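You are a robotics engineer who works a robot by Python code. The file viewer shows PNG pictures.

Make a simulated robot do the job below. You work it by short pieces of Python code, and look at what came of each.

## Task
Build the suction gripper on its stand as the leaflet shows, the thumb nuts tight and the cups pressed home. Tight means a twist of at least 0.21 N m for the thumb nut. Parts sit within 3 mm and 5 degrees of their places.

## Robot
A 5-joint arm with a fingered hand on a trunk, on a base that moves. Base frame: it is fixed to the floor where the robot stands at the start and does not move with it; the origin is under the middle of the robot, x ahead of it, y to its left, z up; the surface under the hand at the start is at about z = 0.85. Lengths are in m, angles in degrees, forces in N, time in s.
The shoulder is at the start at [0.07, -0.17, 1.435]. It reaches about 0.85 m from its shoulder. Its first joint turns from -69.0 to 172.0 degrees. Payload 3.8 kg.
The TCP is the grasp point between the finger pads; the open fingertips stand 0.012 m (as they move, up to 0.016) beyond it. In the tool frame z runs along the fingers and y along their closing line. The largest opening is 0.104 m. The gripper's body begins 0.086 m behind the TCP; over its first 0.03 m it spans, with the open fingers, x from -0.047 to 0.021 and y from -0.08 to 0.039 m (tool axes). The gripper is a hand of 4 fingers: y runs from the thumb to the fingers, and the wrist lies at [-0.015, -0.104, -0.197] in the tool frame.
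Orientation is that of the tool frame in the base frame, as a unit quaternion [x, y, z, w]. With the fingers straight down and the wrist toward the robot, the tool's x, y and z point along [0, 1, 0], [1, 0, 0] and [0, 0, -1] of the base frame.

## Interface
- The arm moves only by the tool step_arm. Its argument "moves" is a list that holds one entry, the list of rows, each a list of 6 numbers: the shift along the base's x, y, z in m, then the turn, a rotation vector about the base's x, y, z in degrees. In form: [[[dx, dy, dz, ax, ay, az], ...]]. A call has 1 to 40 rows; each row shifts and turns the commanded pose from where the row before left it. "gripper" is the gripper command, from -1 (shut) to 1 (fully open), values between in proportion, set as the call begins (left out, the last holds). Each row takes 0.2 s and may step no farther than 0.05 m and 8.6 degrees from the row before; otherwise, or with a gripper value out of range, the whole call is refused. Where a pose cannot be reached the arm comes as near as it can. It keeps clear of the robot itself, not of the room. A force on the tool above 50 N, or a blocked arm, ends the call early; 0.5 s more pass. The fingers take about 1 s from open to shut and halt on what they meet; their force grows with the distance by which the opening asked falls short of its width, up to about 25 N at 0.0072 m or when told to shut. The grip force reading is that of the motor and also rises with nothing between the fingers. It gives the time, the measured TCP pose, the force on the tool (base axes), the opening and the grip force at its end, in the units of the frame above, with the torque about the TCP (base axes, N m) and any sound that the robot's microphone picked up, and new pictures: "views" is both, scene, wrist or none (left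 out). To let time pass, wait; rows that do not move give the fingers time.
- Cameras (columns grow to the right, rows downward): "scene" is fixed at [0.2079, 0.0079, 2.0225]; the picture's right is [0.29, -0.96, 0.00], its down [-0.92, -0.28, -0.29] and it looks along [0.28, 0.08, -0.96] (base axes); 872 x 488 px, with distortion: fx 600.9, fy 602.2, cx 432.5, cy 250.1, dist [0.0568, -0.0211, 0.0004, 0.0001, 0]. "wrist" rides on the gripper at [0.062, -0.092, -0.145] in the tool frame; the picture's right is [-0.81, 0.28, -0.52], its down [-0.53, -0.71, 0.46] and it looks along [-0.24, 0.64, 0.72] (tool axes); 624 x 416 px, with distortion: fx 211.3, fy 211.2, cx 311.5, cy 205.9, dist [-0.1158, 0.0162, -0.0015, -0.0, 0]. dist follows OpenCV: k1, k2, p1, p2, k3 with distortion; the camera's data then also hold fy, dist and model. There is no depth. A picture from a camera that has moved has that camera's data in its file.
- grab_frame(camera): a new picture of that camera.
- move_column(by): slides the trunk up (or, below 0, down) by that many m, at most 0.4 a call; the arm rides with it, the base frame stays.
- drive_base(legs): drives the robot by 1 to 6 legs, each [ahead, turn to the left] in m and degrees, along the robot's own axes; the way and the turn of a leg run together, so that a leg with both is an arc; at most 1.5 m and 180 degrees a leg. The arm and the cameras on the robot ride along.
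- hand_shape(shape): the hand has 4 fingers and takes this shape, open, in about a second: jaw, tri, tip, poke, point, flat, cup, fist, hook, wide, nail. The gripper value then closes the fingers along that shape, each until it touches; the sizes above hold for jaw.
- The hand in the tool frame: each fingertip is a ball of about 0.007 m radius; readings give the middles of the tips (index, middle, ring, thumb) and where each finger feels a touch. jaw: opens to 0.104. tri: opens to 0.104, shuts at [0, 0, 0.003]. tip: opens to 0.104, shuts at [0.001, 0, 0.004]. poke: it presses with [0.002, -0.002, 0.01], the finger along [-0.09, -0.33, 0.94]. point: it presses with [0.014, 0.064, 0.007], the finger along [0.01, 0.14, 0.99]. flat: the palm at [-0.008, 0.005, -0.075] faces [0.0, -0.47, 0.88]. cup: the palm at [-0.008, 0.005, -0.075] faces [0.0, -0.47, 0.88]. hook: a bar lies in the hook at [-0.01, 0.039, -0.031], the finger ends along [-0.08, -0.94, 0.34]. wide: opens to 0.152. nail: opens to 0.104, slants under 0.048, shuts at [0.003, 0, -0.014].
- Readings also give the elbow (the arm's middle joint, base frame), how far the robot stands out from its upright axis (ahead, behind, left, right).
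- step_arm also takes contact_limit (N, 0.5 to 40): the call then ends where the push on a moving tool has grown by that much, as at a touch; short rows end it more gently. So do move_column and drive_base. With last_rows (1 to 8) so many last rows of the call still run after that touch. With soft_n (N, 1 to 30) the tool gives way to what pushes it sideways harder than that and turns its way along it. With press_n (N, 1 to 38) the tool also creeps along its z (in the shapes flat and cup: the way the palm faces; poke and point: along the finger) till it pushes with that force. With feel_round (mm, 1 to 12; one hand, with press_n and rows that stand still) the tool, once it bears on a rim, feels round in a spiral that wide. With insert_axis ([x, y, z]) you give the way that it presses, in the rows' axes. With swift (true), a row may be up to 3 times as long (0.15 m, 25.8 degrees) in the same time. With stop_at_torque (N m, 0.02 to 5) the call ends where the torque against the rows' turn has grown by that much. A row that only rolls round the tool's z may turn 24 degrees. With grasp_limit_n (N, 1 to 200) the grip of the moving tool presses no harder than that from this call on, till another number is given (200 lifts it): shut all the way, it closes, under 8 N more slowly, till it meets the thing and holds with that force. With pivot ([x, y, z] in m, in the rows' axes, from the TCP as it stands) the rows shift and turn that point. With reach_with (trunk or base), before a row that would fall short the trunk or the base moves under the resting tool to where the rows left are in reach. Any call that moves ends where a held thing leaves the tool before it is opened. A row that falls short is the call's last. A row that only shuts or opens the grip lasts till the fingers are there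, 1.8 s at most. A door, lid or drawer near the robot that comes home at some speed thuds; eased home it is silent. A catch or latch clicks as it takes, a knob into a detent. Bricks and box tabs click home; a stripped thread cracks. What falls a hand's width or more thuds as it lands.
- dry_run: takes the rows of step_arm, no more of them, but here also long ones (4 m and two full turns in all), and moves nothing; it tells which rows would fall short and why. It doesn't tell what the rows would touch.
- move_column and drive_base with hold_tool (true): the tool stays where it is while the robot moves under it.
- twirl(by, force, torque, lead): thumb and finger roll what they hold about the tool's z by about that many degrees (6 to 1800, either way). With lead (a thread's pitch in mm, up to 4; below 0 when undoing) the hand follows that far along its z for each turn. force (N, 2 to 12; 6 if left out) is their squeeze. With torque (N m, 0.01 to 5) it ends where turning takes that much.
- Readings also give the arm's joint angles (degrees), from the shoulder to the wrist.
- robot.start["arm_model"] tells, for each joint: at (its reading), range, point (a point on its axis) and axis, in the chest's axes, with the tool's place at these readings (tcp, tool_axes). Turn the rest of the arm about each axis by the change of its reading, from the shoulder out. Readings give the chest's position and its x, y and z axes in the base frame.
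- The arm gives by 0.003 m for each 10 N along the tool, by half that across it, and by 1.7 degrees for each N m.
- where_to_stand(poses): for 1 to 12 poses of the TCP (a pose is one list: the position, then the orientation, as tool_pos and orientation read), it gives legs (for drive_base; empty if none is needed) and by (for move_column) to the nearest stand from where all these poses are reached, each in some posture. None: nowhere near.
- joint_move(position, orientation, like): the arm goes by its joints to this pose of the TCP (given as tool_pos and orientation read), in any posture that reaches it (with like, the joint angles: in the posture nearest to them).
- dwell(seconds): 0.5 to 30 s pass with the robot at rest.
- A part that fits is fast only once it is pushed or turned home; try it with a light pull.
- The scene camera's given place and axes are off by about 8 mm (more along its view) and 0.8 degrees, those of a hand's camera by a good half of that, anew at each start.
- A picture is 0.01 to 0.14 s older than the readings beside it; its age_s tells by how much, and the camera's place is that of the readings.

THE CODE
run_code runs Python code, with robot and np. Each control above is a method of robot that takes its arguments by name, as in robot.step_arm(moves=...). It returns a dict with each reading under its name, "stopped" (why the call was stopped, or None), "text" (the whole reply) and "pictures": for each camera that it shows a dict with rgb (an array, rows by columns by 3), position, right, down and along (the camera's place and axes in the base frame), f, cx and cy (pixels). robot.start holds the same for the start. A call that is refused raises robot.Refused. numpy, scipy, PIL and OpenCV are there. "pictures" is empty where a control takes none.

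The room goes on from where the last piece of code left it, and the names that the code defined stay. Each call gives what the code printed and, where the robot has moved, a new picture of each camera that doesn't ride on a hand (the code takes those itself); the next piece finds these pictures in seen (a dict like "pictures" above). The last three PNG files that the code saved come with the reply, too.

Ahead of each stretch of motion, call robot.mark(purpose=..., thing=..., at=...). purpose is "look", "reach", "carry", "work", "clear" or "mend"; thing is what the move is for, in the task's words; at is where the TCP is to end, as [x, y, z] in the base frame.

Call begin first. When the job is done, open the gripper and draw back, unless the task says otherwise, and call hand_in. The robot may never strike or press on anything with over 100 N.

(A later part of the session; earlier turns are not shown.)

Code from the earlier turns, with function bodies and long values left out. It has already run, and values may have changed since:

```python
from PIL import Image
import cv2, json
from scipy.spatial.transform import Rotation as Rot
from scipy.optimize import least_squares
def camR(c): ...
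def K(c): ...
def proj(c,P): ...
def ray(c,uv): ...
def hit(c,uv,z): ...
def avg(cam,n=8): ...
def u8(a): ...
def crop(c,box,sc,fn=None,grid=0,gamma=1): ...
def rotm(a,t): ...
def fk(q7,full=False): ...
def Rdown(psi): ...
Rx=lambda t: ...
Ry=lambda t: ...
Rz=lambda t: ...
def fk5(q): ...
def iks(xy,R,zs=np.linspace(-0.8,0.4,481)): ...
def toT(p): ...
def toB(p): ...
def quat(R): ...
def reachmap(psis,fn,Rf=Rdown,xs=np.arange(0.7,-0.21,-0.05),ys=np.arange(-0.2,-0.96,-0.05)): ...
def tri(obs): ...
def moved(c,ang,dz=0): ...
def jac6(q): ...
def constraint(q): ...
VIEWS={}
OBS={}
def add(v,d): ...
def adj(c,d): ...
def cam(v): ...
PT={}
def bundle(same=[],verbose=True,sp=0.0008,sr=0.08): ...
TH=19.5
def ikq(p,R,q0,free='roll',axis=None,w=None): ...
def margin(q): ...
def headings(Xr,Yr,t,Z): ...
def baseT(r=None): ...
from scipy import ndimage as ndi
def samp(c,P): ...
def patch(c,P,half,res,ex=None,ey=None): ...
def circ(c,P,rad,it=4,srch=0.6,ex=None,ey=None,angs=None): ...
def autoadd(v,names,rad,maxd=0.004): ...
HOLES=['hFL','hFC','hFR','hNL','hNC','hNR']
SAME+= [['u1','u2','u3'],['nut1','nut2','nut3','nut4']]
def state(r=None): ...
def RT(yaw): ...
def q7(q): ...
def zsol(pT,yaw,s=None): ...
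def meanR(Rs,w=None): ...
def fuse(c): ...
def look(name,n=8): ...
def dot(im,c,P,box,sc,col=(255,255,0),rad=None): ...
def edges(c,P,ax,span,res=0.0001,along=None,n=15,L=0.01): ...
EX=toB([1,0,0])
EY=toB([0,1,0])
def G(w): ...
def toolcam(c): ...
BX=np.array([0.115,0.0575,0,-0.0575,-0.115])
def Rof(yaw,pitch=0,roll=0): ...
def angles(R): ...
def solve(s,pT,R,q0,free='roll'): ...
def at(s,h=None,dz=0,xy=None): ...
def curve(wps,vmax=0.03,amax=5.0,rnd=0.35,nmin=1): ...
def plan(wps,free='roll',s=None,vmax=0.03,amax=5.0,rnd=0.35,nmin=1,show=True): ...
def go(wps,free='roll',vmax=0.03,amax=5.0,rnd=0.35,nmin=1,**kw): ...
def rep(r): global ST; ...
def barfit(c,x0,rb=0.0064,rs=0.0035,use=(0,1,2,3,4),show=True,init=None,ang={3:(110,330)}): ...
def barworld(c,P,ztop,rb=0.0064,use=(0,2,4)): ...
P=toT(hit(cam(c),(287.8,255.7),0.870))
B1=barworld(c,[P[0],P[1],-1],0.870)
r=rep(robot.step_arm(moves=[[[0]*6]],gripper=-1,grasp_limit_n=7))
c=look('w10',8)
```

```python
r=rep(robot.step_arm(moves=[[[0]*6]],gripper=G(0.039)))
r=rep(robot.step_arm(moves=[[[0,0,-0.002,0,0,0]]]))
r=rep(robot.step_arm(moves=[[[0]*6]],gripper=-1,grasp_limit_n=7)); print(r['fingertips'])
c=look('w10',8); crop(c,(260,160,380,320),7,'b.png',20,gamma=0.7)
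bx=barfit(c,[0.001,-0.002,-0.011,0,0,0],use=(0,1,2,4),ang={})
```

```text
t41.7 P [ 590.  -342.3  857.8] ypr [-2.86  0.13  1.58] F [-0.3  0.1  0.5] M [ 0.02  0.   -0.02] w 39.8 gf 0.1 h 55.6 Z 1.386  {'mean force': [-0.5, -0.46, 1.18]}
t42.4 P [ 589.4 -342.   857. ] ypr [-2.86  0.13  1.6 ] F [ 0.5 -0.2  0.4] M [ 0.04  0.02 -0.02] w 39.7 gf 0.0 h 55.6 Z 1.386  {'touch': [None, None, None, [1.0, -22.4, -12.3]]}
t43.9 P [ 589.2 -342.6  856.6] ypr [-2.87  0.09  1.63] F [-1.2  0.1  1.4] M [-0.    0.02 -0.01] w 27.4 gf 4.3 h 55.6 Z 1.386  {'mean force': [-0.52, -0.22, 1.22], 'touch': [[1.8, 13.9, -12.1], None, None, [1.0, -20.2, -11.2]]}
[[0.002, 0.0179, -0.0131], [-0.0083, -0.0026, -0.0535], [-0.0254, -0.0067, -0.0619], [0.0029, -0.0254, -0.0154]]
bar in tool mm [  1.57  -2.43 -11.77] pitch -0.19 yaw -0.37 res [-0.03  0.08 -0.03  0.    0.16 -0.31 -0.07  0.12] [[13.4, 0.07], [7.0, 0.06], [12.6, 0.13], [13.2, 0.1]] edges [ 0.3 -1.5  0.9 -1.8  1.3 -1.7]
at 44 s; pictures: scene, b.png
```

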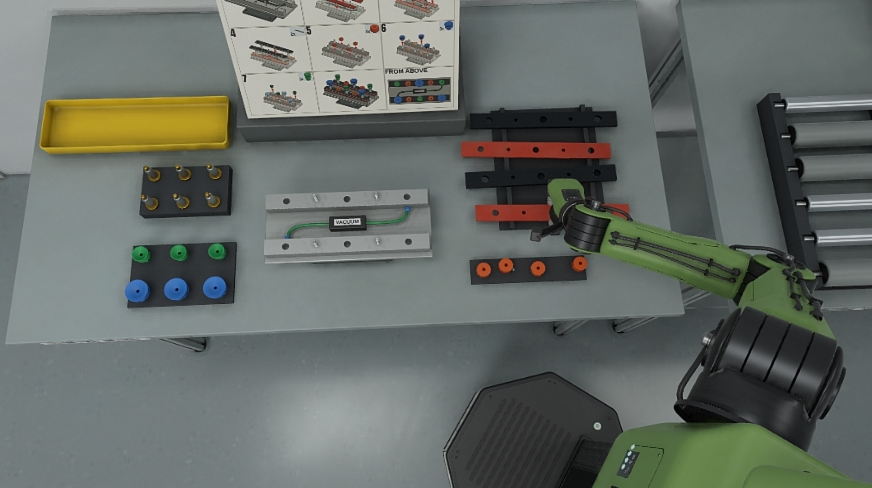

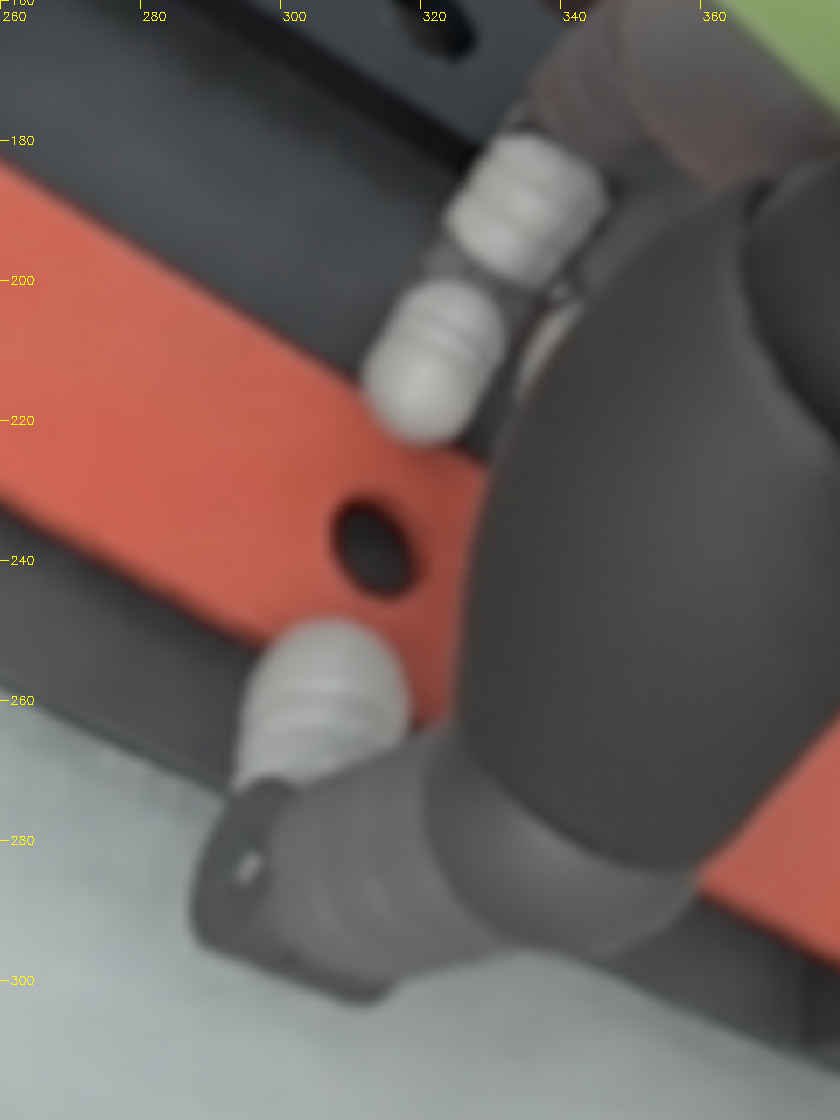

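```python
robot.mark(purpose='carry',thing='first red bar',at=toB([0.611,0.0655,0.926]).tolist())
r=go([[0.5893,-0.3425,0.877,-2.86,0.1]],vmax=0.006); print(r['fingertips'])
c=look('w11',6); bx=barfit(c,bx,use=(0,1,2,4),ang={})
r=rep(robot.dwell(seconds=1.0)); c=look('w12',6); bx=barfit(c,bx,use=(0,1,2,4),ang={}); print(r['fingertips'])
crop(c,(100,80,460,340),4,'a.png',20)
```

```text
plan 6 rows, end ypr [-2.86  0.1   0.38] q [-23.  40. 110. -73.  79.] margin 34 max step 0.005 0.3
t45.5 P [ 590.8 -341.3  876.3] ypr [-2.92 -0.04  0.41] F [-0.1  0.5 -0.2] M [0.03 0.03 0.01] w 28.0 gf 4.8 h 55.6 Z 1.386  {'touch': [[1.6, 13.2, -12.4], None, None, [2.5, -21.5, -10.5]]}
[[0.002, 0.0179, -0.0131], [-0.0082, -0.0029, -0.0551], [-0.025, -0.0043, -0.0629], [0.0008, -0.0262, -0.0153]]
bar in tool mm [  1.29  -0.59 -12.65] pitch 1.04 yaw -2.13 res [-0.1   2.09  0.01 -0.28  1.54 -2.76 -0.16  0.42] [[13.2, 0.1], [7.5, 0.05], [13.0, 0.1], [15.4, 1.09]] edges [ 4.   1.1  2.6 -1.2 -3.1 -4. ]
t46.5 P [ 590.8 -341.2  876.2] ypr [-2.88 -0.07  0.41] F [-0.3 -0.1 -0.7] M [ 0.01 -0.03 -0.01] w 28.0 gf 4.8 h 55.6 Z 1.386  {'mean force': [-0.2, 0.09, 0.08], 'touch': [[1.8, 13.3, -12.0], None, None, [2.0, -20.9, -9.4]]}
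bar in tool mm [  1.27  -0.51 -12.74] pitch 0.93 yaw -2.17 res [-0.1   2.23  0.   -0.28  1.74 -2.87 -0.16  0.42] [[13.2, 0.08], [7.5, 0.05], [12.8, 0.14], [14.8, 1.03]] edges [ 4.   1.3  2.7 -1.2 -3.7  1.5]
[[0.002, 0.0179, -0.0131], [-0.0082, -0.0029, -0.0551], [-0.025, -0.0043, -0.0629], [0.0008, -0.0262, -0.0153]]
at 46 s; pictures: scene, a.png
```

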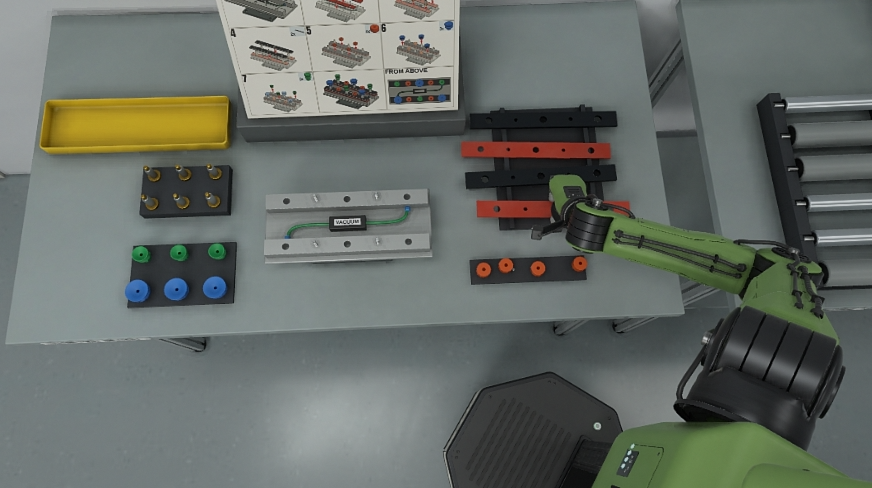

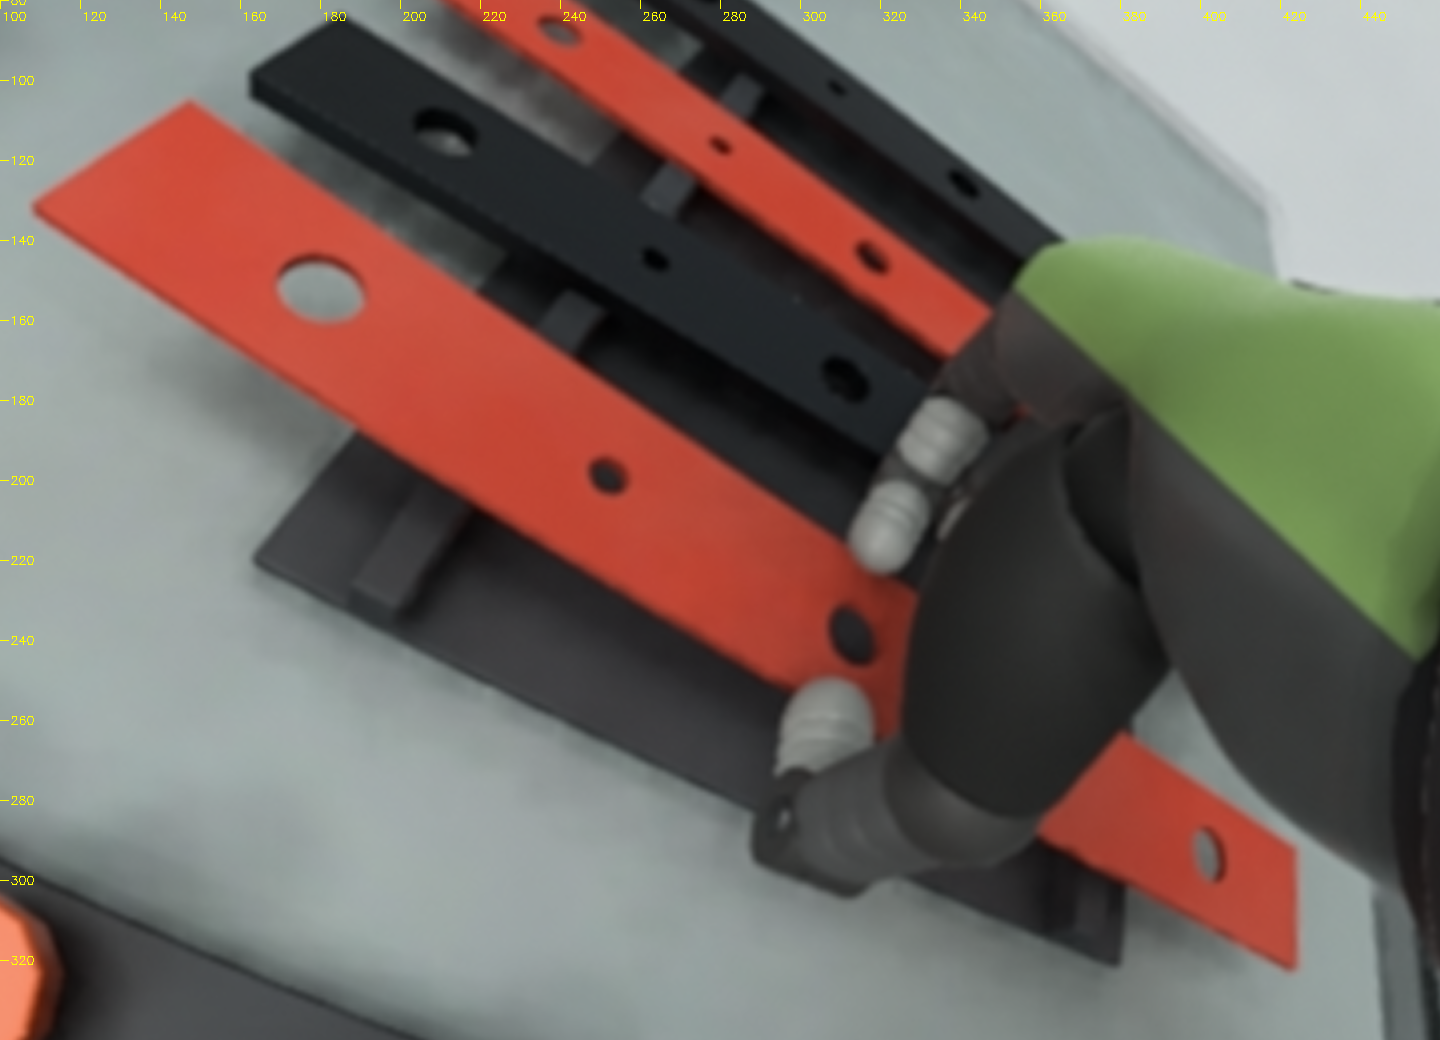

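```python
HANDPOLY=np.array([(345,130),(624,100),(624,416),(470,416),(445,310),(415,290),(395,255),(385,263),(362,293),(340,302),(318,310),(283,303),(283,270),(292,246),(312,244),(321,250),(326,228),(306,224),(306,200),(322,170)],np.int32)
def barmodel(rb,rs=0.0035,L=0.155,Wd=0.017):
    P=[];N=[]
    for x in np.arange(-L+0.004,L-0.003,0.005):
        P+=[(x,Wd),(x,-Wd)]; N+=[(0,1),(0,-1)]
    for y in np.arange(-0.0135,0.014,0.003):
        P+=[(L,y),(-L,y)]; N+=[(1,0),(-1,0)]
    for i,x in enumerate(BX):
        r_=rs if i in(1,3) else rb
        for t in np.linspace(0,2*np.pi,14 if i in(1,3) else 24,endpoint=False):
            P.append((x+r_*np.cos(t),r_*np.sin(t))); N.append((-np.cos(t),-np.sin(t)))
    return np.c_[np.array(P),np.zeros(len(P))],np.c_[np.array(N),np.zeros(len(N))]
def redm(a): return a[...,0]-a[...,1]
def darkm(a): return -a.max(-1)
def bpose(x): return x[:3],Rz(x[4])@Ry(x[3])@Rx(x[5])
def edgesearch(M,uv,nv,rng,minc):
    t=np.arange(-rng,rng+0.01,0.25); g=uv[:,None]+nv[:,None]*t[None,:,None]
    v=ndi.map_coordinates(M,[g[...,1],g[...,0]],order=3,mode='nearest'); d=-np.gradient(v,axis=1)*4
    k=np.clip(d.argmax(1),1,len(t)-2); j=np.arange(len(k)); den=d[j,k-1]-2*d[j,k]+d[j,k+1]
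    off=t[k]+0.25*np.clip(0.5*(d[j,k-1]-d[j,k+1])/np.where(np.abs(den)<1e-9,-1,den),-1,1)
    ok=(d[j,k]>minc)&(np.abs(off)<rng-0.3); return off,ok
def barfit(c,x0,kind='red',rngs=(9,5,3,2,2),fn=None,mask=None,tc=None):
    """top face of a bar in the tool frame: x,y,z,pitch,yaw,roll"""
    tc=tc or toolcam(c); x=np.array(x0,float); th=dict(red=0.002,black=0.006)[kind]
    P,N=barmodel(dict(red=0.0065,black=0.0075)[kind]); M=(redm if kind=='red' else darkm)(c['rgb'].astype(float))
    mk=np.zeros(M.shape,np.uint8); cv2.fillPoly(mk,[HANDPOLY if mask is None else mask],1); dil=0; r0=x[5]
    for rng in rngs:
        p,R=bpose(x); Pw=p+P@R.T; Nw=N@R.T; front=((tc['position']-Pw)*Nw).sum(1)>0
        Pm=P+np.outer(front,[0,0,th]); Pw=p+Pm@R.T; Tw=np.cross(R[:,2],Nw)
        uv=proj(tc,Pw); tv=proj(tc,Pw+Tw*1e-4)-uv; nv=np.c_[tv[:,1],-tv[:,0]]; nv/=np.linalg.norm(nv,axis=1,keepdims=True)
        nv*=np.sign(((proj(tc,Pw+Nw*1e-4)-uv)*nv).sum(1))[:,None]
        off,ok=edgesearch(M,uv,nv,rng,5 if kind=='red' else 3)
        ii=np.clip(uv.round().astype(int),0,[M.shape[1]-1,M.shape[0]-1]); ok&=mk[ii[:,1],ii[:,0]]==0
        if kind=='black': ok&=~((np.abs(np.abs(P[:,0])-0.0575)<0.005)&(np.abs(P[:,1])<0.005))
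        tg=uv+nv*off[:,None]
        def f(y):
            p,R=bpose(y); return np.r_[((proj(tc,p+Pm[ok]@R.T)-tg[ok])*nv[ok]).sum(1)+y[6],(y[5]-r0)*0.03,y[6]*0.5]
        s=least_squares(f,np.r_[x,dil],x_scale=[1e-3]*3+[0.3,0.3,2,0.5],loss='cauchy',f_scale=max(0.25,rng/6 if rng>2 else 0)); x=s.x[:6]; dil=s.x[6]
    print('bar in tool mm',(x[:3]*1e3).round(2),'pitch %.2f yaw %.2f roll %.1f dil %.2f n %d med %.2f'%(x[3],x[4],x[5],dil,ok.sum(),np.median(np.abs(s.fun))))
    if fn:
        box=(90,80,460,340); im=crop(c,box,4,gamma=1 if kind=='red' else 0.6); p,R=bpose(x)
        for (u,v),o in zip(proj(tc,p+Pm@R.T),ok): cv2.circle(im,(int((u-box[0])*64),int((v-box[1])*64)),20,(255,255,0) if o else (0,200,255),-1,cv2.LINE_AA,4)
        Image.fromarray(im).save(fn)
    return x
for v in('w10','w11','w12'): bx=barfit(VIEWS[v],[0.001,-0.002,-0.011,3 if v!='w10' else 0,-1,-2],fn='a.png')
```

```text
bar in tool mm [  1.41  -2.35 -11.63] pitch -0.14 yaw -0.44 roll -2.8 dil 0.26 n 178 med 0.15
bar in tool mm [  1.23  -2.74 -11.27] pitch 3.72 yaw -1.28 roll -4.1 dil 0.02 n 180 med 0.23
bar in tool mm [  1.2   -2.8  -11.35] pitch 3.72 yaw -1.26 roll -4.1 dil -0.02 n 181 med 0.20
at 46 s; pictures: a.png
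```

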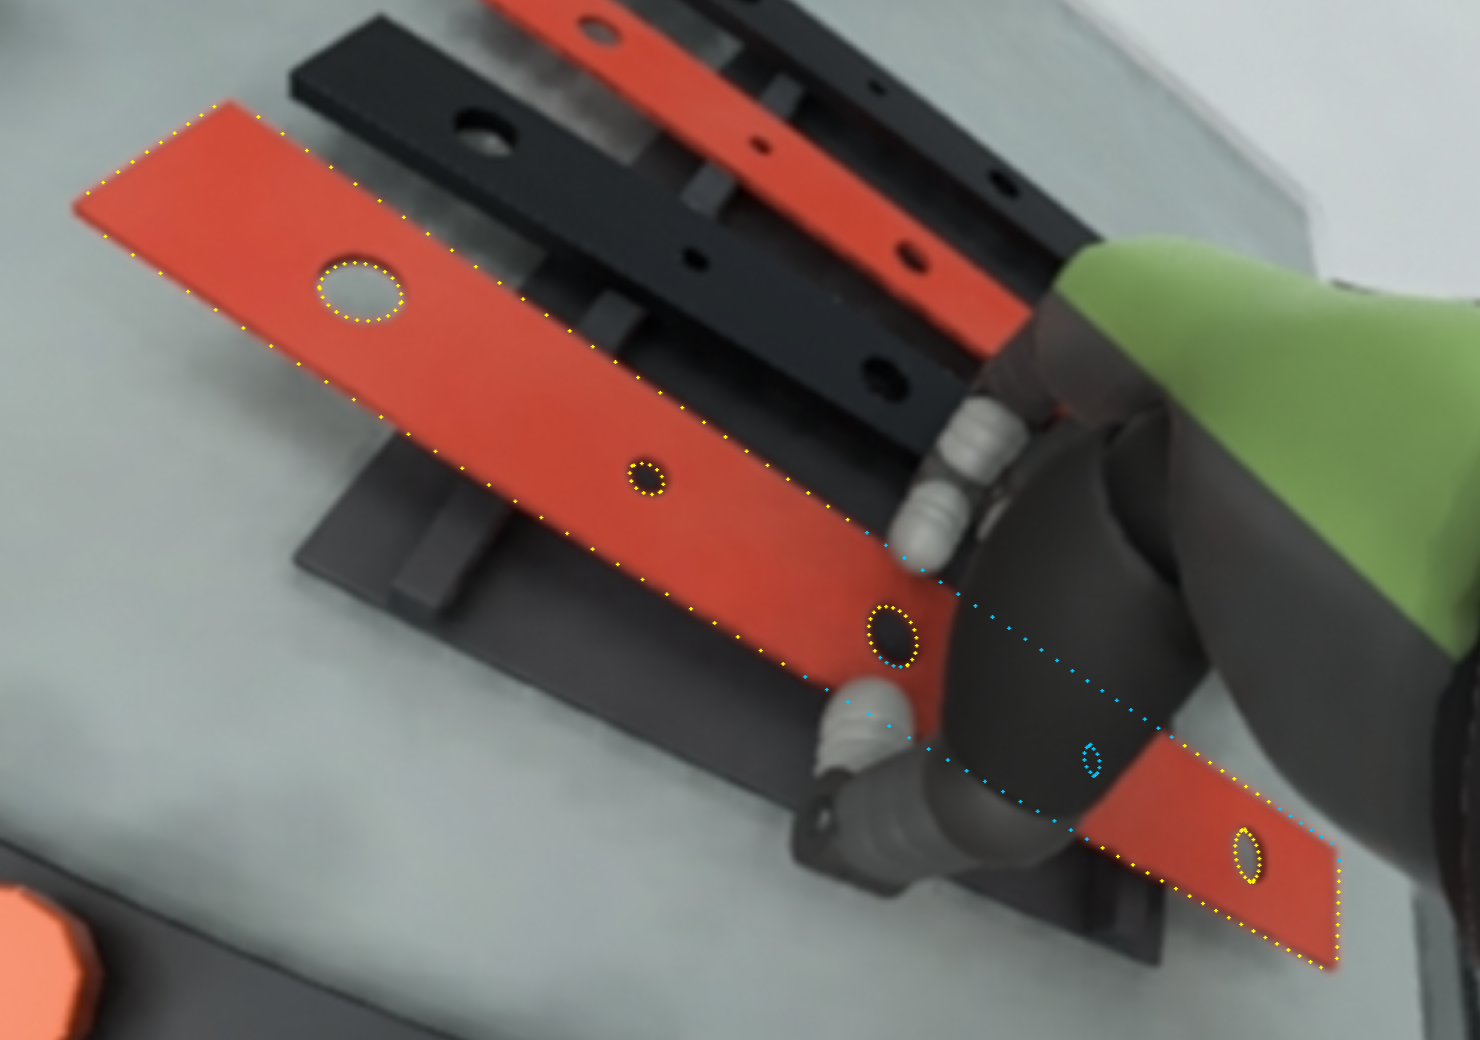

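```python
RAILYAW=-0.25
def toolfor(bx,cT,yaw=RAILYAW,broll=0):
    """tool pose (bench position, ypr) that puts the bar's top centre at cT, level along its length"""
    p,R=bpose(bx); Rt=Rof(yaw,0,broll)@R.T
    return toT(toB(cT)-Rt@p),angles(Rt)
pT,ypr=toolfor(bx,[0.6097,0.066,0.9645]); print(pT,np.round(ypr,2))
s=state()
for h in(80,82,84,86,88):
    q,a=solve(at(s,h),pT,Rof(ypr[0],ypr[1],0),[15,38,80,-88,78]); print(h,q.round(0),'roll %.1f'%a,constraint(q).round(2))
```

```text
[0.6117 0.064  0.9531] [-1.24 -3.8   4.04]
80 [ 32.  30.  64. -92.  65.] roll 11.5 [-0.89 -0.39  0.24  7.98 -4.8   1.81]
82 [ 29.  32.  67. -92.  68.] roll 8.8 [-0.88 -0.39  0.26  7.76 -4.6   1.91]
84 [ 25.  34.  70. -93.  70.] roll 6.2 [-0.88 -0.38  0.29  7.54 -4.39  1.97]
86 [ 22.  36.  73. -93.  73.] roll 3.6 [-0.87 -0.37  0.33  7.34 -4.19  1.99]
88 [ 19.  38.  75. -93.  76.] roll 1.0 [-0.86 -0.36  0.36  7.16 -3.99  1.97]
at 46 s; pictures: none, as the robot has not moved
```

```python
r=go([[0.592,-0.34,0.91,-3.5,-2],[0.61,-0.315,0.985,-8,-3.8]],vmax=0.025)
r=rep(robot.drive_base(legs=[[0,86.5-state()['h']]]))
c=look('w13',6); bx=barfit(c,bx); print(toT(state()['cp']))
pT,ypr=toolfor(bx,[0.6097,0.066,0.977]); print(pT,ypr)
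rows,e=plan([list(pT)+[ypr[0],ypr[1]]],vmax=0.025)
crop(c,(0,0,624,416),2,'a.png',50)
```

```text
plan 7 rows, end ypr [-8.   -3.8  -5.22] q [-13.  43. 123. -98.  77.] margin 17 max step 0.021 1.6
t48.3 P [ 609.3 -315.3  985.4] ypr [-8.03 -3.54 -5.2 ] F [0.1 0.6 0.2] M [-0.03  0.    0.01] w 28.0 gf 5.0 h 55.6 Z 1.387  {'touch': [[2.2, 12.6, -12.4], None, None, [2.4, -20.3, -10.2]]}
t50.3 P [496.9 -39.3 985.2] ypr [22.7  -3.67 -5.2 ] F [ 0.5 -0.2  0.8] M [ 0.03 -0.01 -0.02] w 28.0 gf 4.7 h 86.4 Z 1.386  {'touch': [[1.9, 12.4, -10.8], None, None, [1.9, -21.1, -10.3]]}
bar in tool mm [  1.45  -2.85 -11.52] pitch 3.43 yaw -1.08 roll -3.5 dil -0.24 n 168 med 0.16
[ 0.0525 -0.3823  1.3864]
[0.6118 0.0638 0.9654] (np.float64(-1.122020724468297), np.float64(-3.4938926588218595), np.float64(3.439890088371649))
plan 9 rows, end ypr [-1.12 -3.49  2.27] q [ 21.  37.  76. -94.  73.] margin 16 max step 0.021 3.7
at 50 s; pictures: scene, a.png
```

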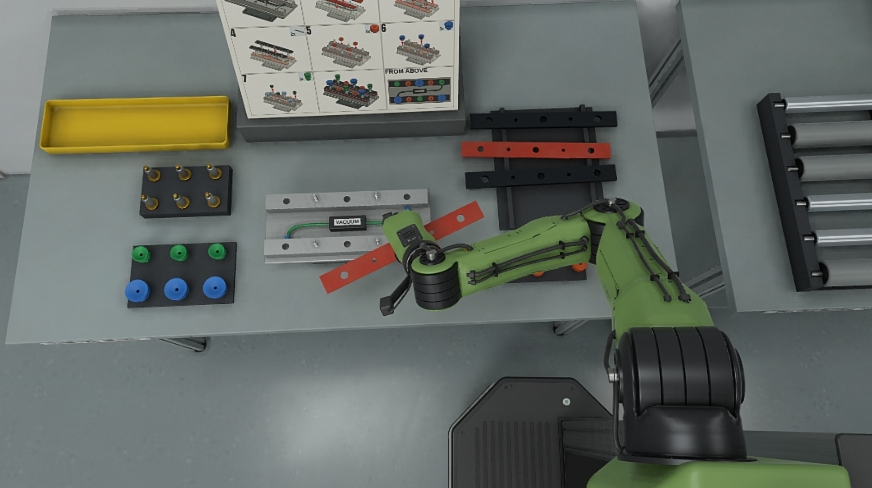

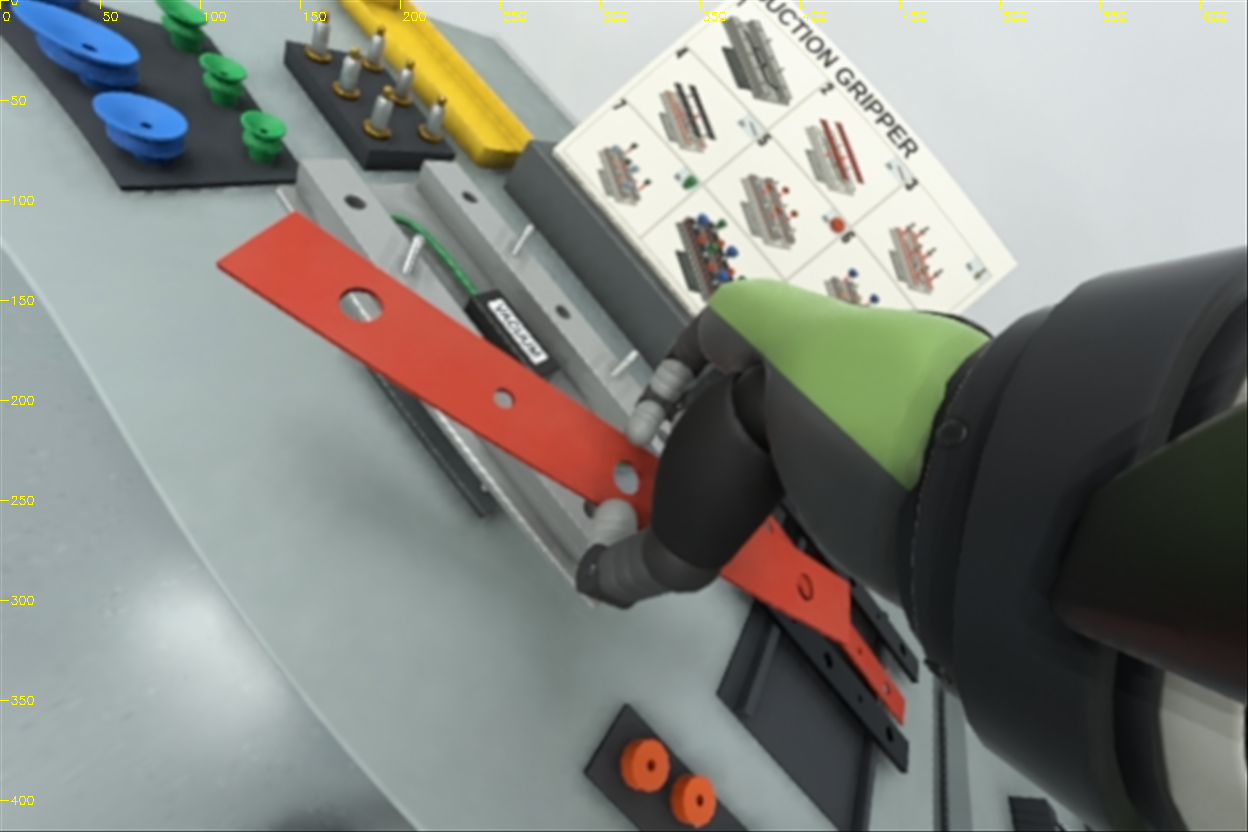

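```python
crop(VIEWS['w13'],(390,50,520,165),8,'c.png')
pT,ypr=toolfor(bx,[0.6097,0.066,0.972])
r=go([list(pT)+[ypr[0],ypr[1]]],vmax=0.025)
c=look('w14',12); bx=barfit(c,bx); SC=avg('scene',12)
crop(c,(0,60,460,416),3,'a.png',50); crop(SC,(255,150,455,280),7,'b.png',10)
```

```text
plan 9 rows, end ypr [-1.12 -3.49  2.51] q [ 21.  37.  75. -93.  73.] margin 17 max step 0.021 3.7
t52.5 P [612.6  63.9 959.4] ypr [-1.08 -3.66  2.6 ] F [-0.4 -0.4  0.6] M [-0.   -0.01  0.03] w 28.0 gf 5.1 h 86.4 Z 1.386  {'touch': [[2.5, 13.4, -10.9], None, None, [2.0, -20.7, -10.2]]}
bar in tool mm [  1.5   -2.79 -11.43] pitch 3.24 yaw -1.18 roll -3.0 dil -0.05 n 181 med 0.15
at 52 s; pictures: scene, c.png, a.png, b.png
```

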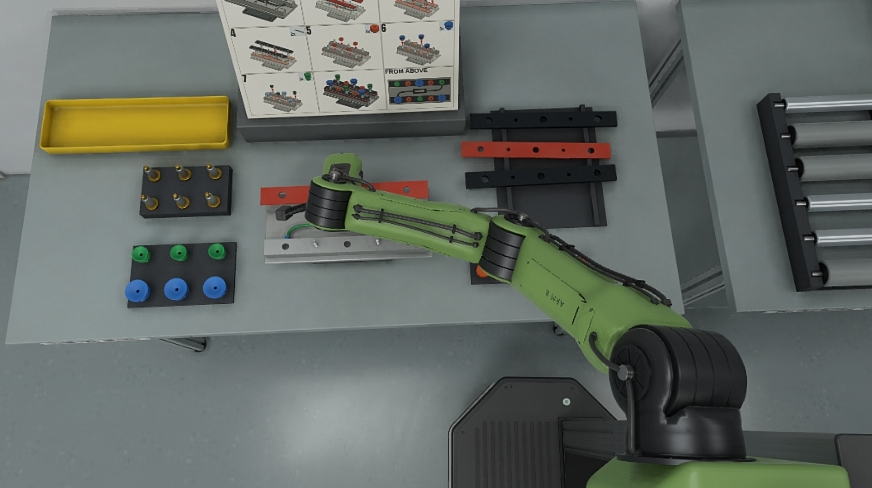

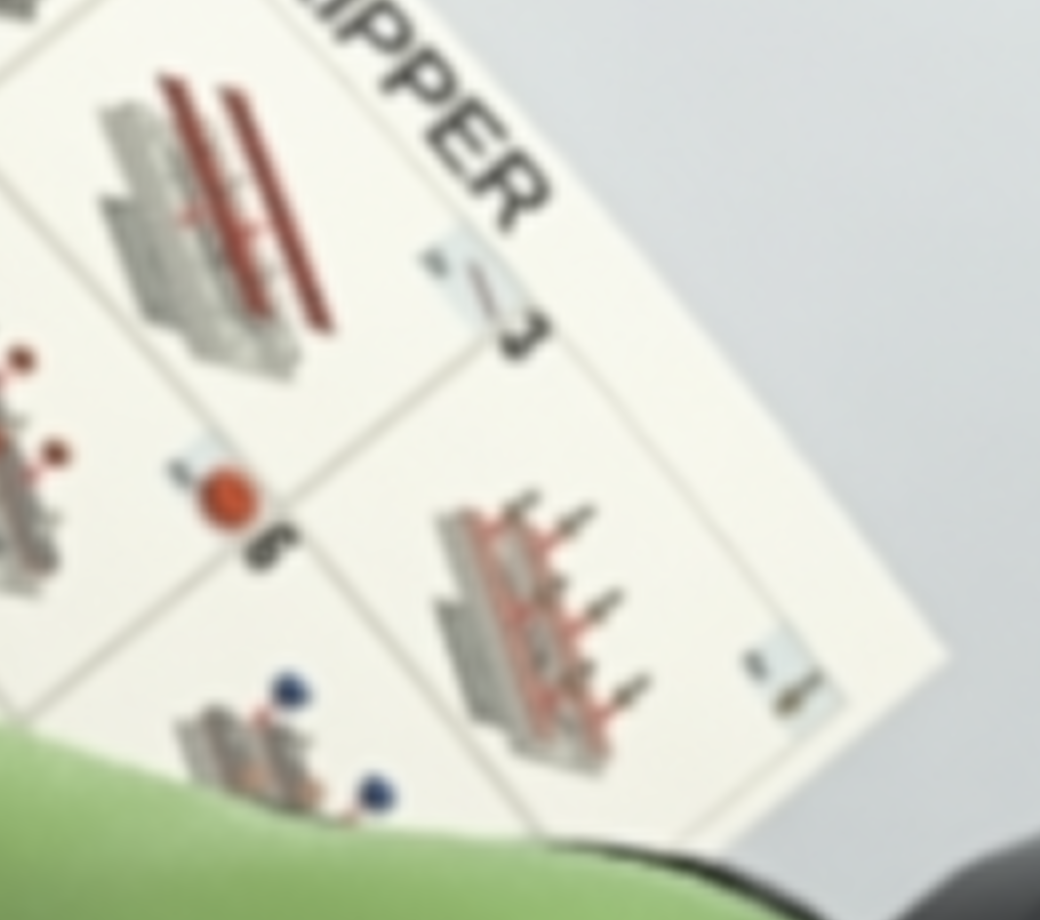

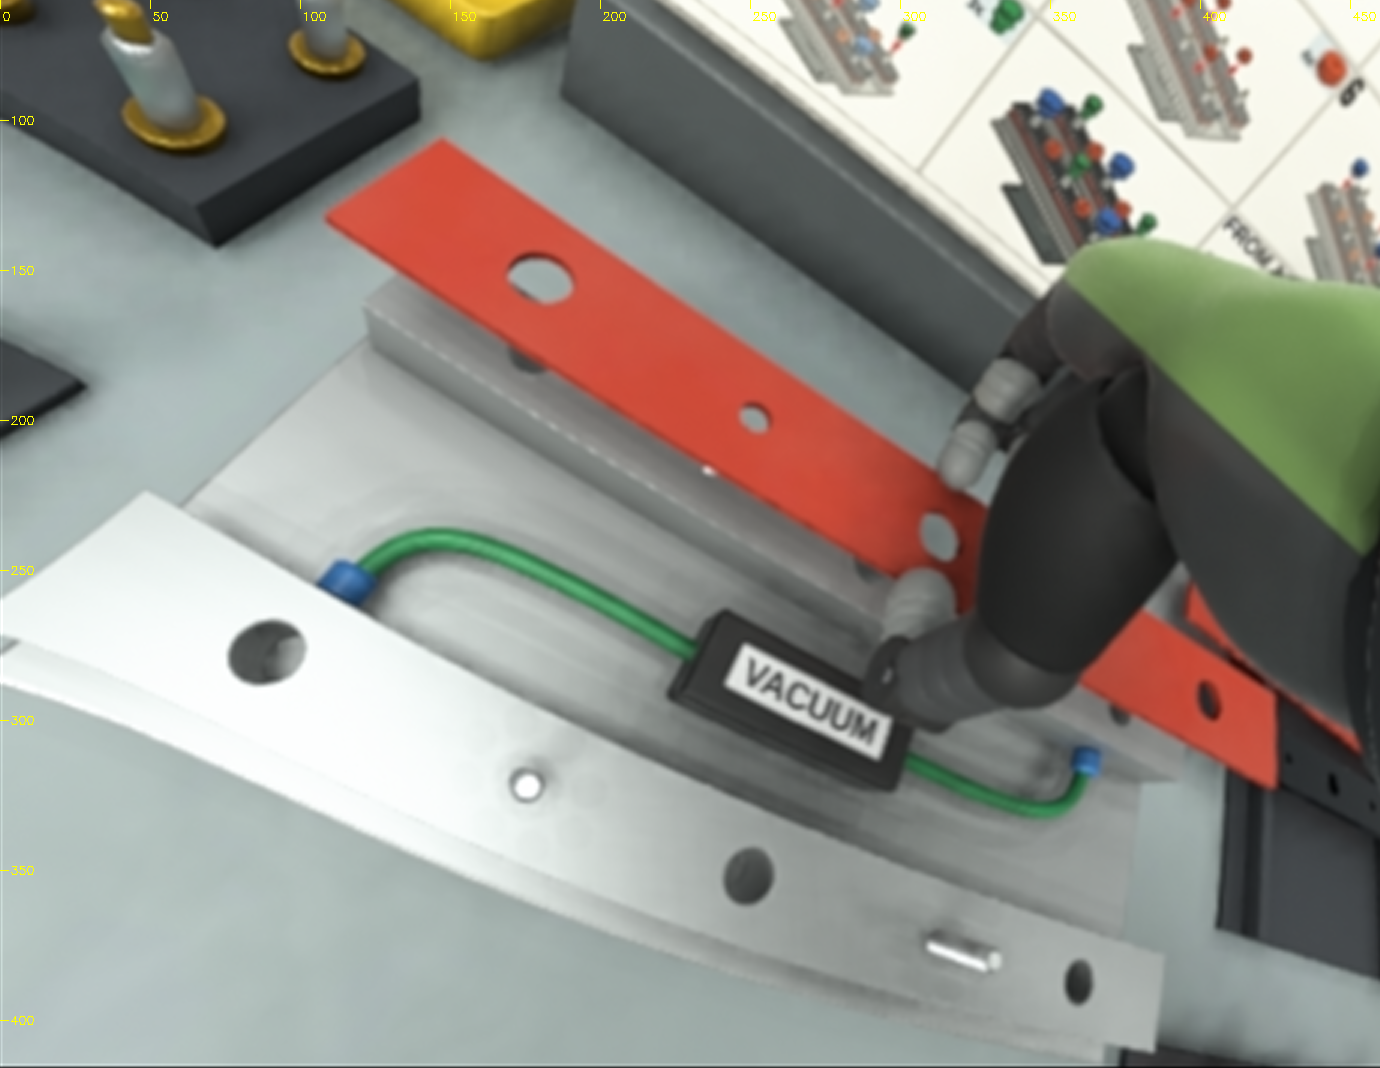

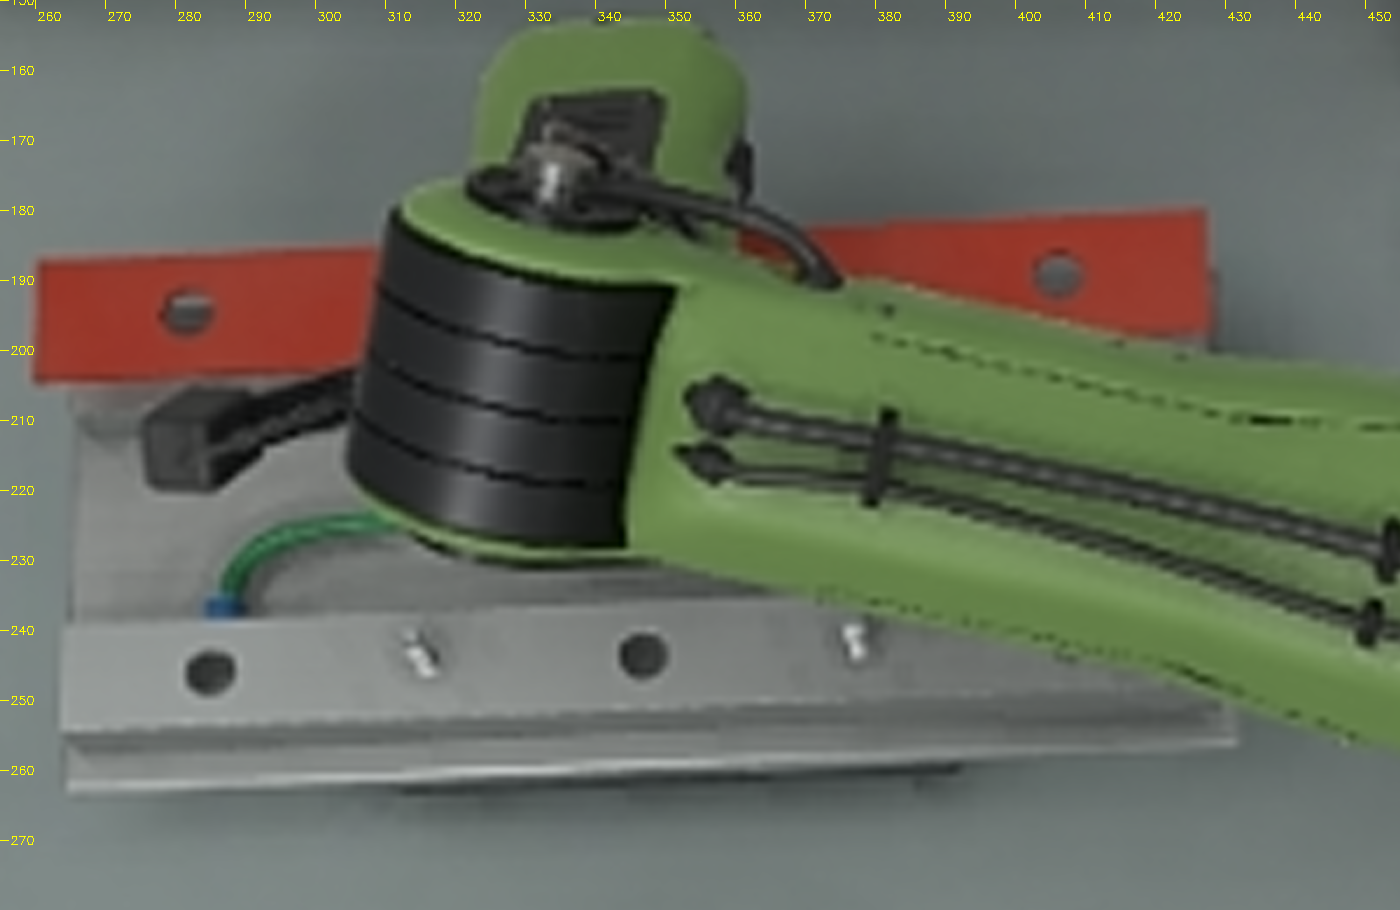

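```python
autoadd('w14',['hNL','hNC','hNR'],0.0064,0.006); autoadd('w13',['hNL','hFL','hFC'],0.0064,0.006)
add('w14',dict(tNL=(175.6,322),tNR=(331.2,380.2),blkNR=(65.3,127.6),blkFR=(139.6,86.3),cupTrayFR=(30,188.4),vacFL=(240.6,262.6)))
OBS['tNL'].pop('S',None)
keys,sd=bundle(SAME,sp=0.001,sr=0.06)
for v in VIEWS:
    c=VIEWS[v]
    if 'dv' in c: print(v,'dv',toT(camR(c).T@c['dv'][:3])*1e3,np.degrees(c['dv'][3:]))
for k in HOLES+['tNL','tNR','tFR','r2C','b1C','b2C','vacFL','rackFL']: print(k,(toT(PT[k])*1e3).round(1))
```

```text
w14 hNL [2.16 0.53] dia 13.02 e 0.09 True
w14 hNC [2.01 1.15] dia 12.68 e 0.04 True
w14 hNR [1.91 1.6 ] dia 12.28 e 0.09 True
w13 hNL [-0.34  0.8 ] dia 11.69 e 0.19 True
w13 hFL [-0.89  0.56] dia 11.02 e 0.23 True
w13 hFC [-0.42  1.25] dia 11.71 e 0.17 True
S rms 0.18 [('r2cFL', [0.0, -0.8]), ('tFR', [-0.2, -0.7])]
w0 rms 0.17 []
w1 rms 0.18 []
w13 rms 0.04 []
w14 rms 0.11 []
w2 rms 0.18 []
w3 rms 0.08 []
w4 rms 0.08 []
w [ 3.916   5.1179 -0.2696] [-0.2625 -0.122  -0.2973] sd [1.9927 1.728  2.2228] [0.0965 0.0867 0.0972]
s [3.724  7.7369 2.443 ] [ 1.0178 -0.7949 -0.2334]
w0 dv [ 0.324  -0.5914  0.1044] [-0.0246  0.0347  0.0351]
w1 dv [0.7237 0.2074 0.7436] [ 0.0371 -0.0006  0.0147]
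w2 dv [ 0.4485 -0.136  -0.9657] [-0.0305 -0.0446 -0.0438]
w3 dv [-0.6116  0.5069  0.0608] [ 0.0086 -0.0217 -0.0316]
w4 dv [-0.6267  0.5611  0.1159] [-0.0068  0.0094  0.0055]
w13 dv [ 0.1924 -0.4649 -0.0134] [ 0.0052 -0.0075 -0.006 ]
w14 dv [-0.3005  0.0105  0.0236] [0.0055 0.0264 0.0179]
hFL [611.6 180.  931.5]
hFC [610.8  65.  931.5]
hFR [610.  -50.1 931.5]
hNL [521.5 180.7 931.5]
hNC [520.6  65.6 931.4]
hNR [519.9 -49.6 931.4]
tNL [521.2 123.2 957.4]
tNR [520.2   7.9 957.5]
tFR [610.6   7.  957.4]
r2C [ 725.4 -322.   868.6]
b1C [ 662.5 -325.6  873.2]
b2C [ 791.8 -343.3  873.2]
vacFL [578.8  99.8 924.8]
rackFL [ 558.9 -234.8  850.7]
at 52 s; pictures: none, as the robot has not moved
```

```python
def standfit():
    H=np.array([toT(PT[k]) for k in HOLES]); M=np.array([[0.045,0.115],[0.045,0],[0.045,-0.115],[-0.045,0.115],[-0.045,0],[-0.045,-0.115]])
    f=lambda x:((M@Rz(x[2])[:2,:2].T)+x[:2]-H[:,:2]).ravel()*1e3
    s=least_squares(f,[0.565,0.065,0]); return np.r_[s.x[:2],H[:,2].mean(),s.x[2]],s.fun
STAND,e=standfit(); print(STAND,e.round(2)); RAILYAW=STAND[3]
def SP(u,v,dz=0):
    """bench position of a stand point (u across, v along)"""
    return np.r_[STAND[:2]+Rz(STAND[3])[:2,:2]@[u,v],STAND[2]+dz]
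def locate(c,pts,show=True):
    """shift of the read pose (bench axes) that makes known points fit; pts = [(bench point, uv)]"""
    c0=cam(c); P=np.array([toB(p) for p,_ in pts]); UV=np.array([uv for _,uv in pts])
    def f(d): return np.r_[(proj(adj(c0,d),P)-UV).ravel()/0.15,d[:3]/0.001,d[3:]/np.radians(0.07)]
    s=least_squares(f,np.zeros(6),x_scale=1e-3,loss='soft_l1'); c1=adj(c0,s.x)
    Rt=camR(c1).T@camR(c0)@c['tR']; pt=c1['position']+Rt@c['tR'].T@(c['tp']-c0['position'])
    if show: print('locate: shift',(toT(pt-c['tp'])*1e3).round(2),'rot',Rot.from_matrix(Rz(-TH)@Rt@c['tR'].T@Rz(TH)).as_rotvec(degrees=True).round(2),'res px',(s.fun[:-6]*0.15).round(2))
    return c1,pt,Rt
def holepts(c,lst,dz=0,rad=0.0064):
    out=[]
    for u,v in lst:
        P,r_,e=circ(cam(c),toB(SP(u,v,dz)),rad)
        if e<0.3: out.append((SP(u,v,dz),proj(cam(c),P)))
        else: print('bad hole',u,v,e)
    return out
NEAR=[(-0.045,0.115),(-0.045,0),(-0.045,-0.115)]; FAR=[(0.045,0.115),(0.045,0),(0.045,-0.115)]
def instand(P): return Rz(-STAND[3])@(toT(P)-STAND[:3])
def barrel(bx,pt,Rt,u):
    p,R=bpose(bx)
    for i in range(5): print('   hole',i,((instand(pt+Rt@(p+R[:,0]*BX[i]))-[u,BX[i],0])*1e3).round(2))
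c=VIEWS['w14']; bx=barfit(c,bx); c1,pt,Rt=locate(c,holepts(c,NEAR)); barrel(bx,pt,Rt,0.045)
cs=cam(SC); p,R=bpose(bx)
for i in(0,4):
    Pw=pt+Rt@(p+R[:,0]*BX[i]); cc=dict(cs); cc['rgb']=np.repeat(redm(SC['rgb'])[...,None],3,2)
    P,r_,e=circ(cc,Pw,0.0064); print('scene hole',i,((instand(P)-[0.045,BX[i],0])*1e3).round(2),r_,e)
for u,v in NEAR+FAR:
    P,r_,e=circ(cam('S'),toB(SP(u,v)),0.0064); print('scene S0 rail hole',((instand(P)-[u,v,0])*1e3).round(2))
print('stud',edges(c1,toB(SP(-0.045,0.0575,0.026)),EX,0.006,along=EY,L=0.0003),edges(c1,toB(SP(-0.045,0.0575,0.026)),EY,0.006,along=EX,L=0.0003))
crop(c,(290,355,350,400),16,'a.png',10)
```

```text
[ 0.5657  0.0653  0.9315 -0.3977] [-0.04 -0.05 -0.09 -0.05 -0.05  0.06  0.03 -0.08  0.09 -0.01  0.06  0.13]
bar in tool mm [  0.03  -3.6  -10.75] pitch 3.22 yaw -1.02 roll -3.0 dil -0.05 n 181 med 0.15
locate: shift [-0.26  0.   -0.07] rot [0.02 0.   0.04] res px [-0.03  0.03  0.06 -0.03 -0.03 -0.01]
   hole 0 [-1.88 -0.3  38.06]
   hole 1 [-1.64 -0.3  38.43]
   hole 2 [-1.39 -0.3  38.8 ]
   hole 3 [-1.14 -0.3  39.16]
   hole 4 [-0.89 -0.3  39.53]
scene hole 0 [-2.32 -0.71 38.06] 0.006259153411199592 0.120404337113917
scene hole 4 [-1.43 -0.69 39.53] 0.006143565334635352 0.12131714101309427
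scene S0 rail hole [0.08 0.05 0.  ]
scene S0 rail hole [ 0.01 -0.13  0.  ]
scene S0 rail hole [-0.08  0.1   0.  ]
scene S0 rail hole [ 0.35 -0.02  0.  ]
scene S0 rail hole [ 0.1  -0.09  0.  ]
scene S0 rail hole [ 0.06 -0.1   0.  ]
stud [(np.float64(-2.8), np.float64(15.8)), (np.float64(-1.8), np.float64(23.9)), (np.float64(2.2), np.float64(23.5)), (np.float64(3.2), np.float64(5.0))] [(np.float64(-3.2), np.float64(10.6)), (np.float64(-2.2), np.float64(19.0)), (np.float64(1.9), np.float64(19.3)), (np.float64(3.5), np.float64(16.1))]
at 52 s; pictures: a.png
```

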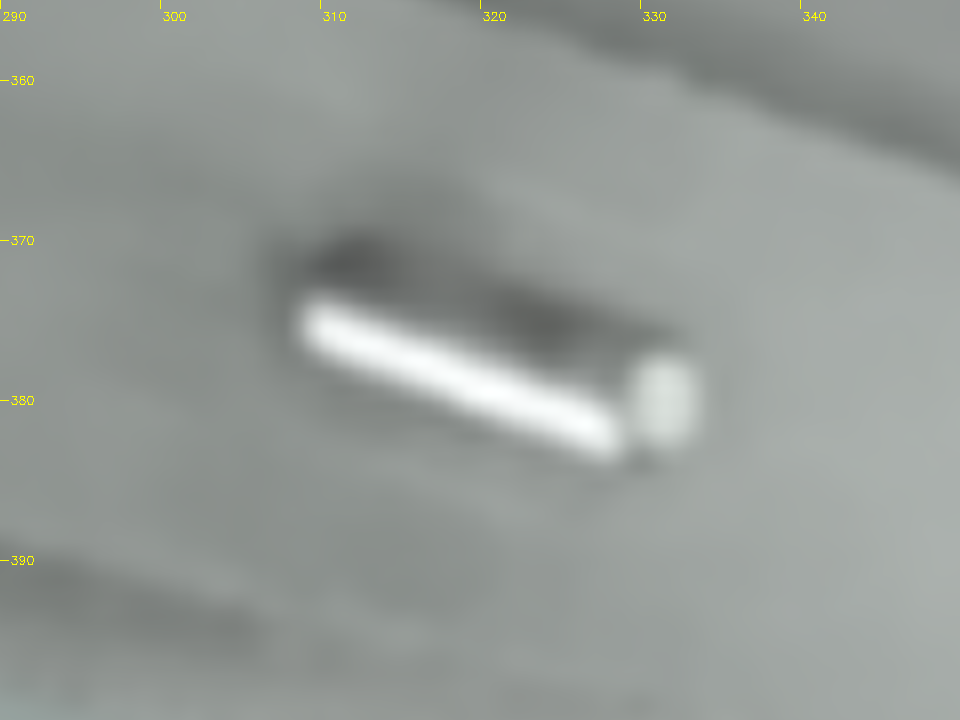

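```python
def rel(d,da=0,db=0,free='roll',**kw):
    s=state(); y,p_,r_=angles(s['R']); P=toT(s['p'])+np.array(d)*1e-3
    return go([list(P)+([y+da,p_+db] if free=='roll' else [p_+da,r_+db])],free,**kw)
r=rel([1.6,0.5,-8],-0.23,0.37,nmin=2)
def checkbar(name,u,holes,dz=0,kind='red',scene=True,rad=0.0064):
    global bx,SC
    c=look(name,8); bx=barfit(c,bx,kind,fn='a.png'); c1,pt,Rt=locate(c,holepts(c,holes,dz,rad)); barrel(bx,pt,Rt,u)
    if scene:
        SC=avg('scene',8); cs=cam(SC); p,R=bpose(bx)
        for i in(0,4):
            Pw=pt+Rt@(p+R[:,0]*BX[i]); cc=dict(cs)
            if kind=='red': cc['rgb']=np.repeat(redm(SC['rgb'])[...,None],3,2)
            P,r_,e=circ(cc,Pw,0.0064 if kind=='red' else 0.0075); print('scene hole',i,((instand(P)-[u,BX[i],0])*1e3).round(2),round(r_*2e3,1),round(e,2))
checkbar('w15',0.045,NEAR)
```

```text
plan 2 rows, end ypr [-1.29 -3.26  2.83] q [ 21.  37.  73. -92.  74.] margin 23 max step 0.004 0.2
t53.7 P [614.6  64.7 952.6] ypr [-1.49 -2.95  2.62] F [0.7 0.1 0.7] M [0.01 0.01 0.01] w 28.0 gf 5.1 h 86.4 Z 1.386  {'touch': [[1.6, 12.9, -11.1], None, None, [1.9, -20.5, -9.3]]}
bar in tool mm [ -0.09  -3.6  -10.73] pitch 3.28 yaw -1.05 roll -2.8 dil -0.04 n 181 med 0.14
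locate: shift [-0.51 -0.41 -0.13] rot [0.01 0.01 0.05] res px [-0.03  0.03  0.04 -0.01 -0.02 -0.03]
   hole 0 [ 0.43 -0.46 32.62]
   hole 1 [ 0.28 -0.46 32.28]
   hole 2 [ 0.13 -0.46 31.93]
   hole 3 [-0.02 -0.46 31.59]
   hole 4 [-0.17 -0.46 31.24]
scene hole 0 [ 0.38 -0.68 32.62] 12.3 0.04
scene hole 4 [-0.09 -0.62 31.24] 12.2 0.12
at 54 s; pictures: scene, a.png
```

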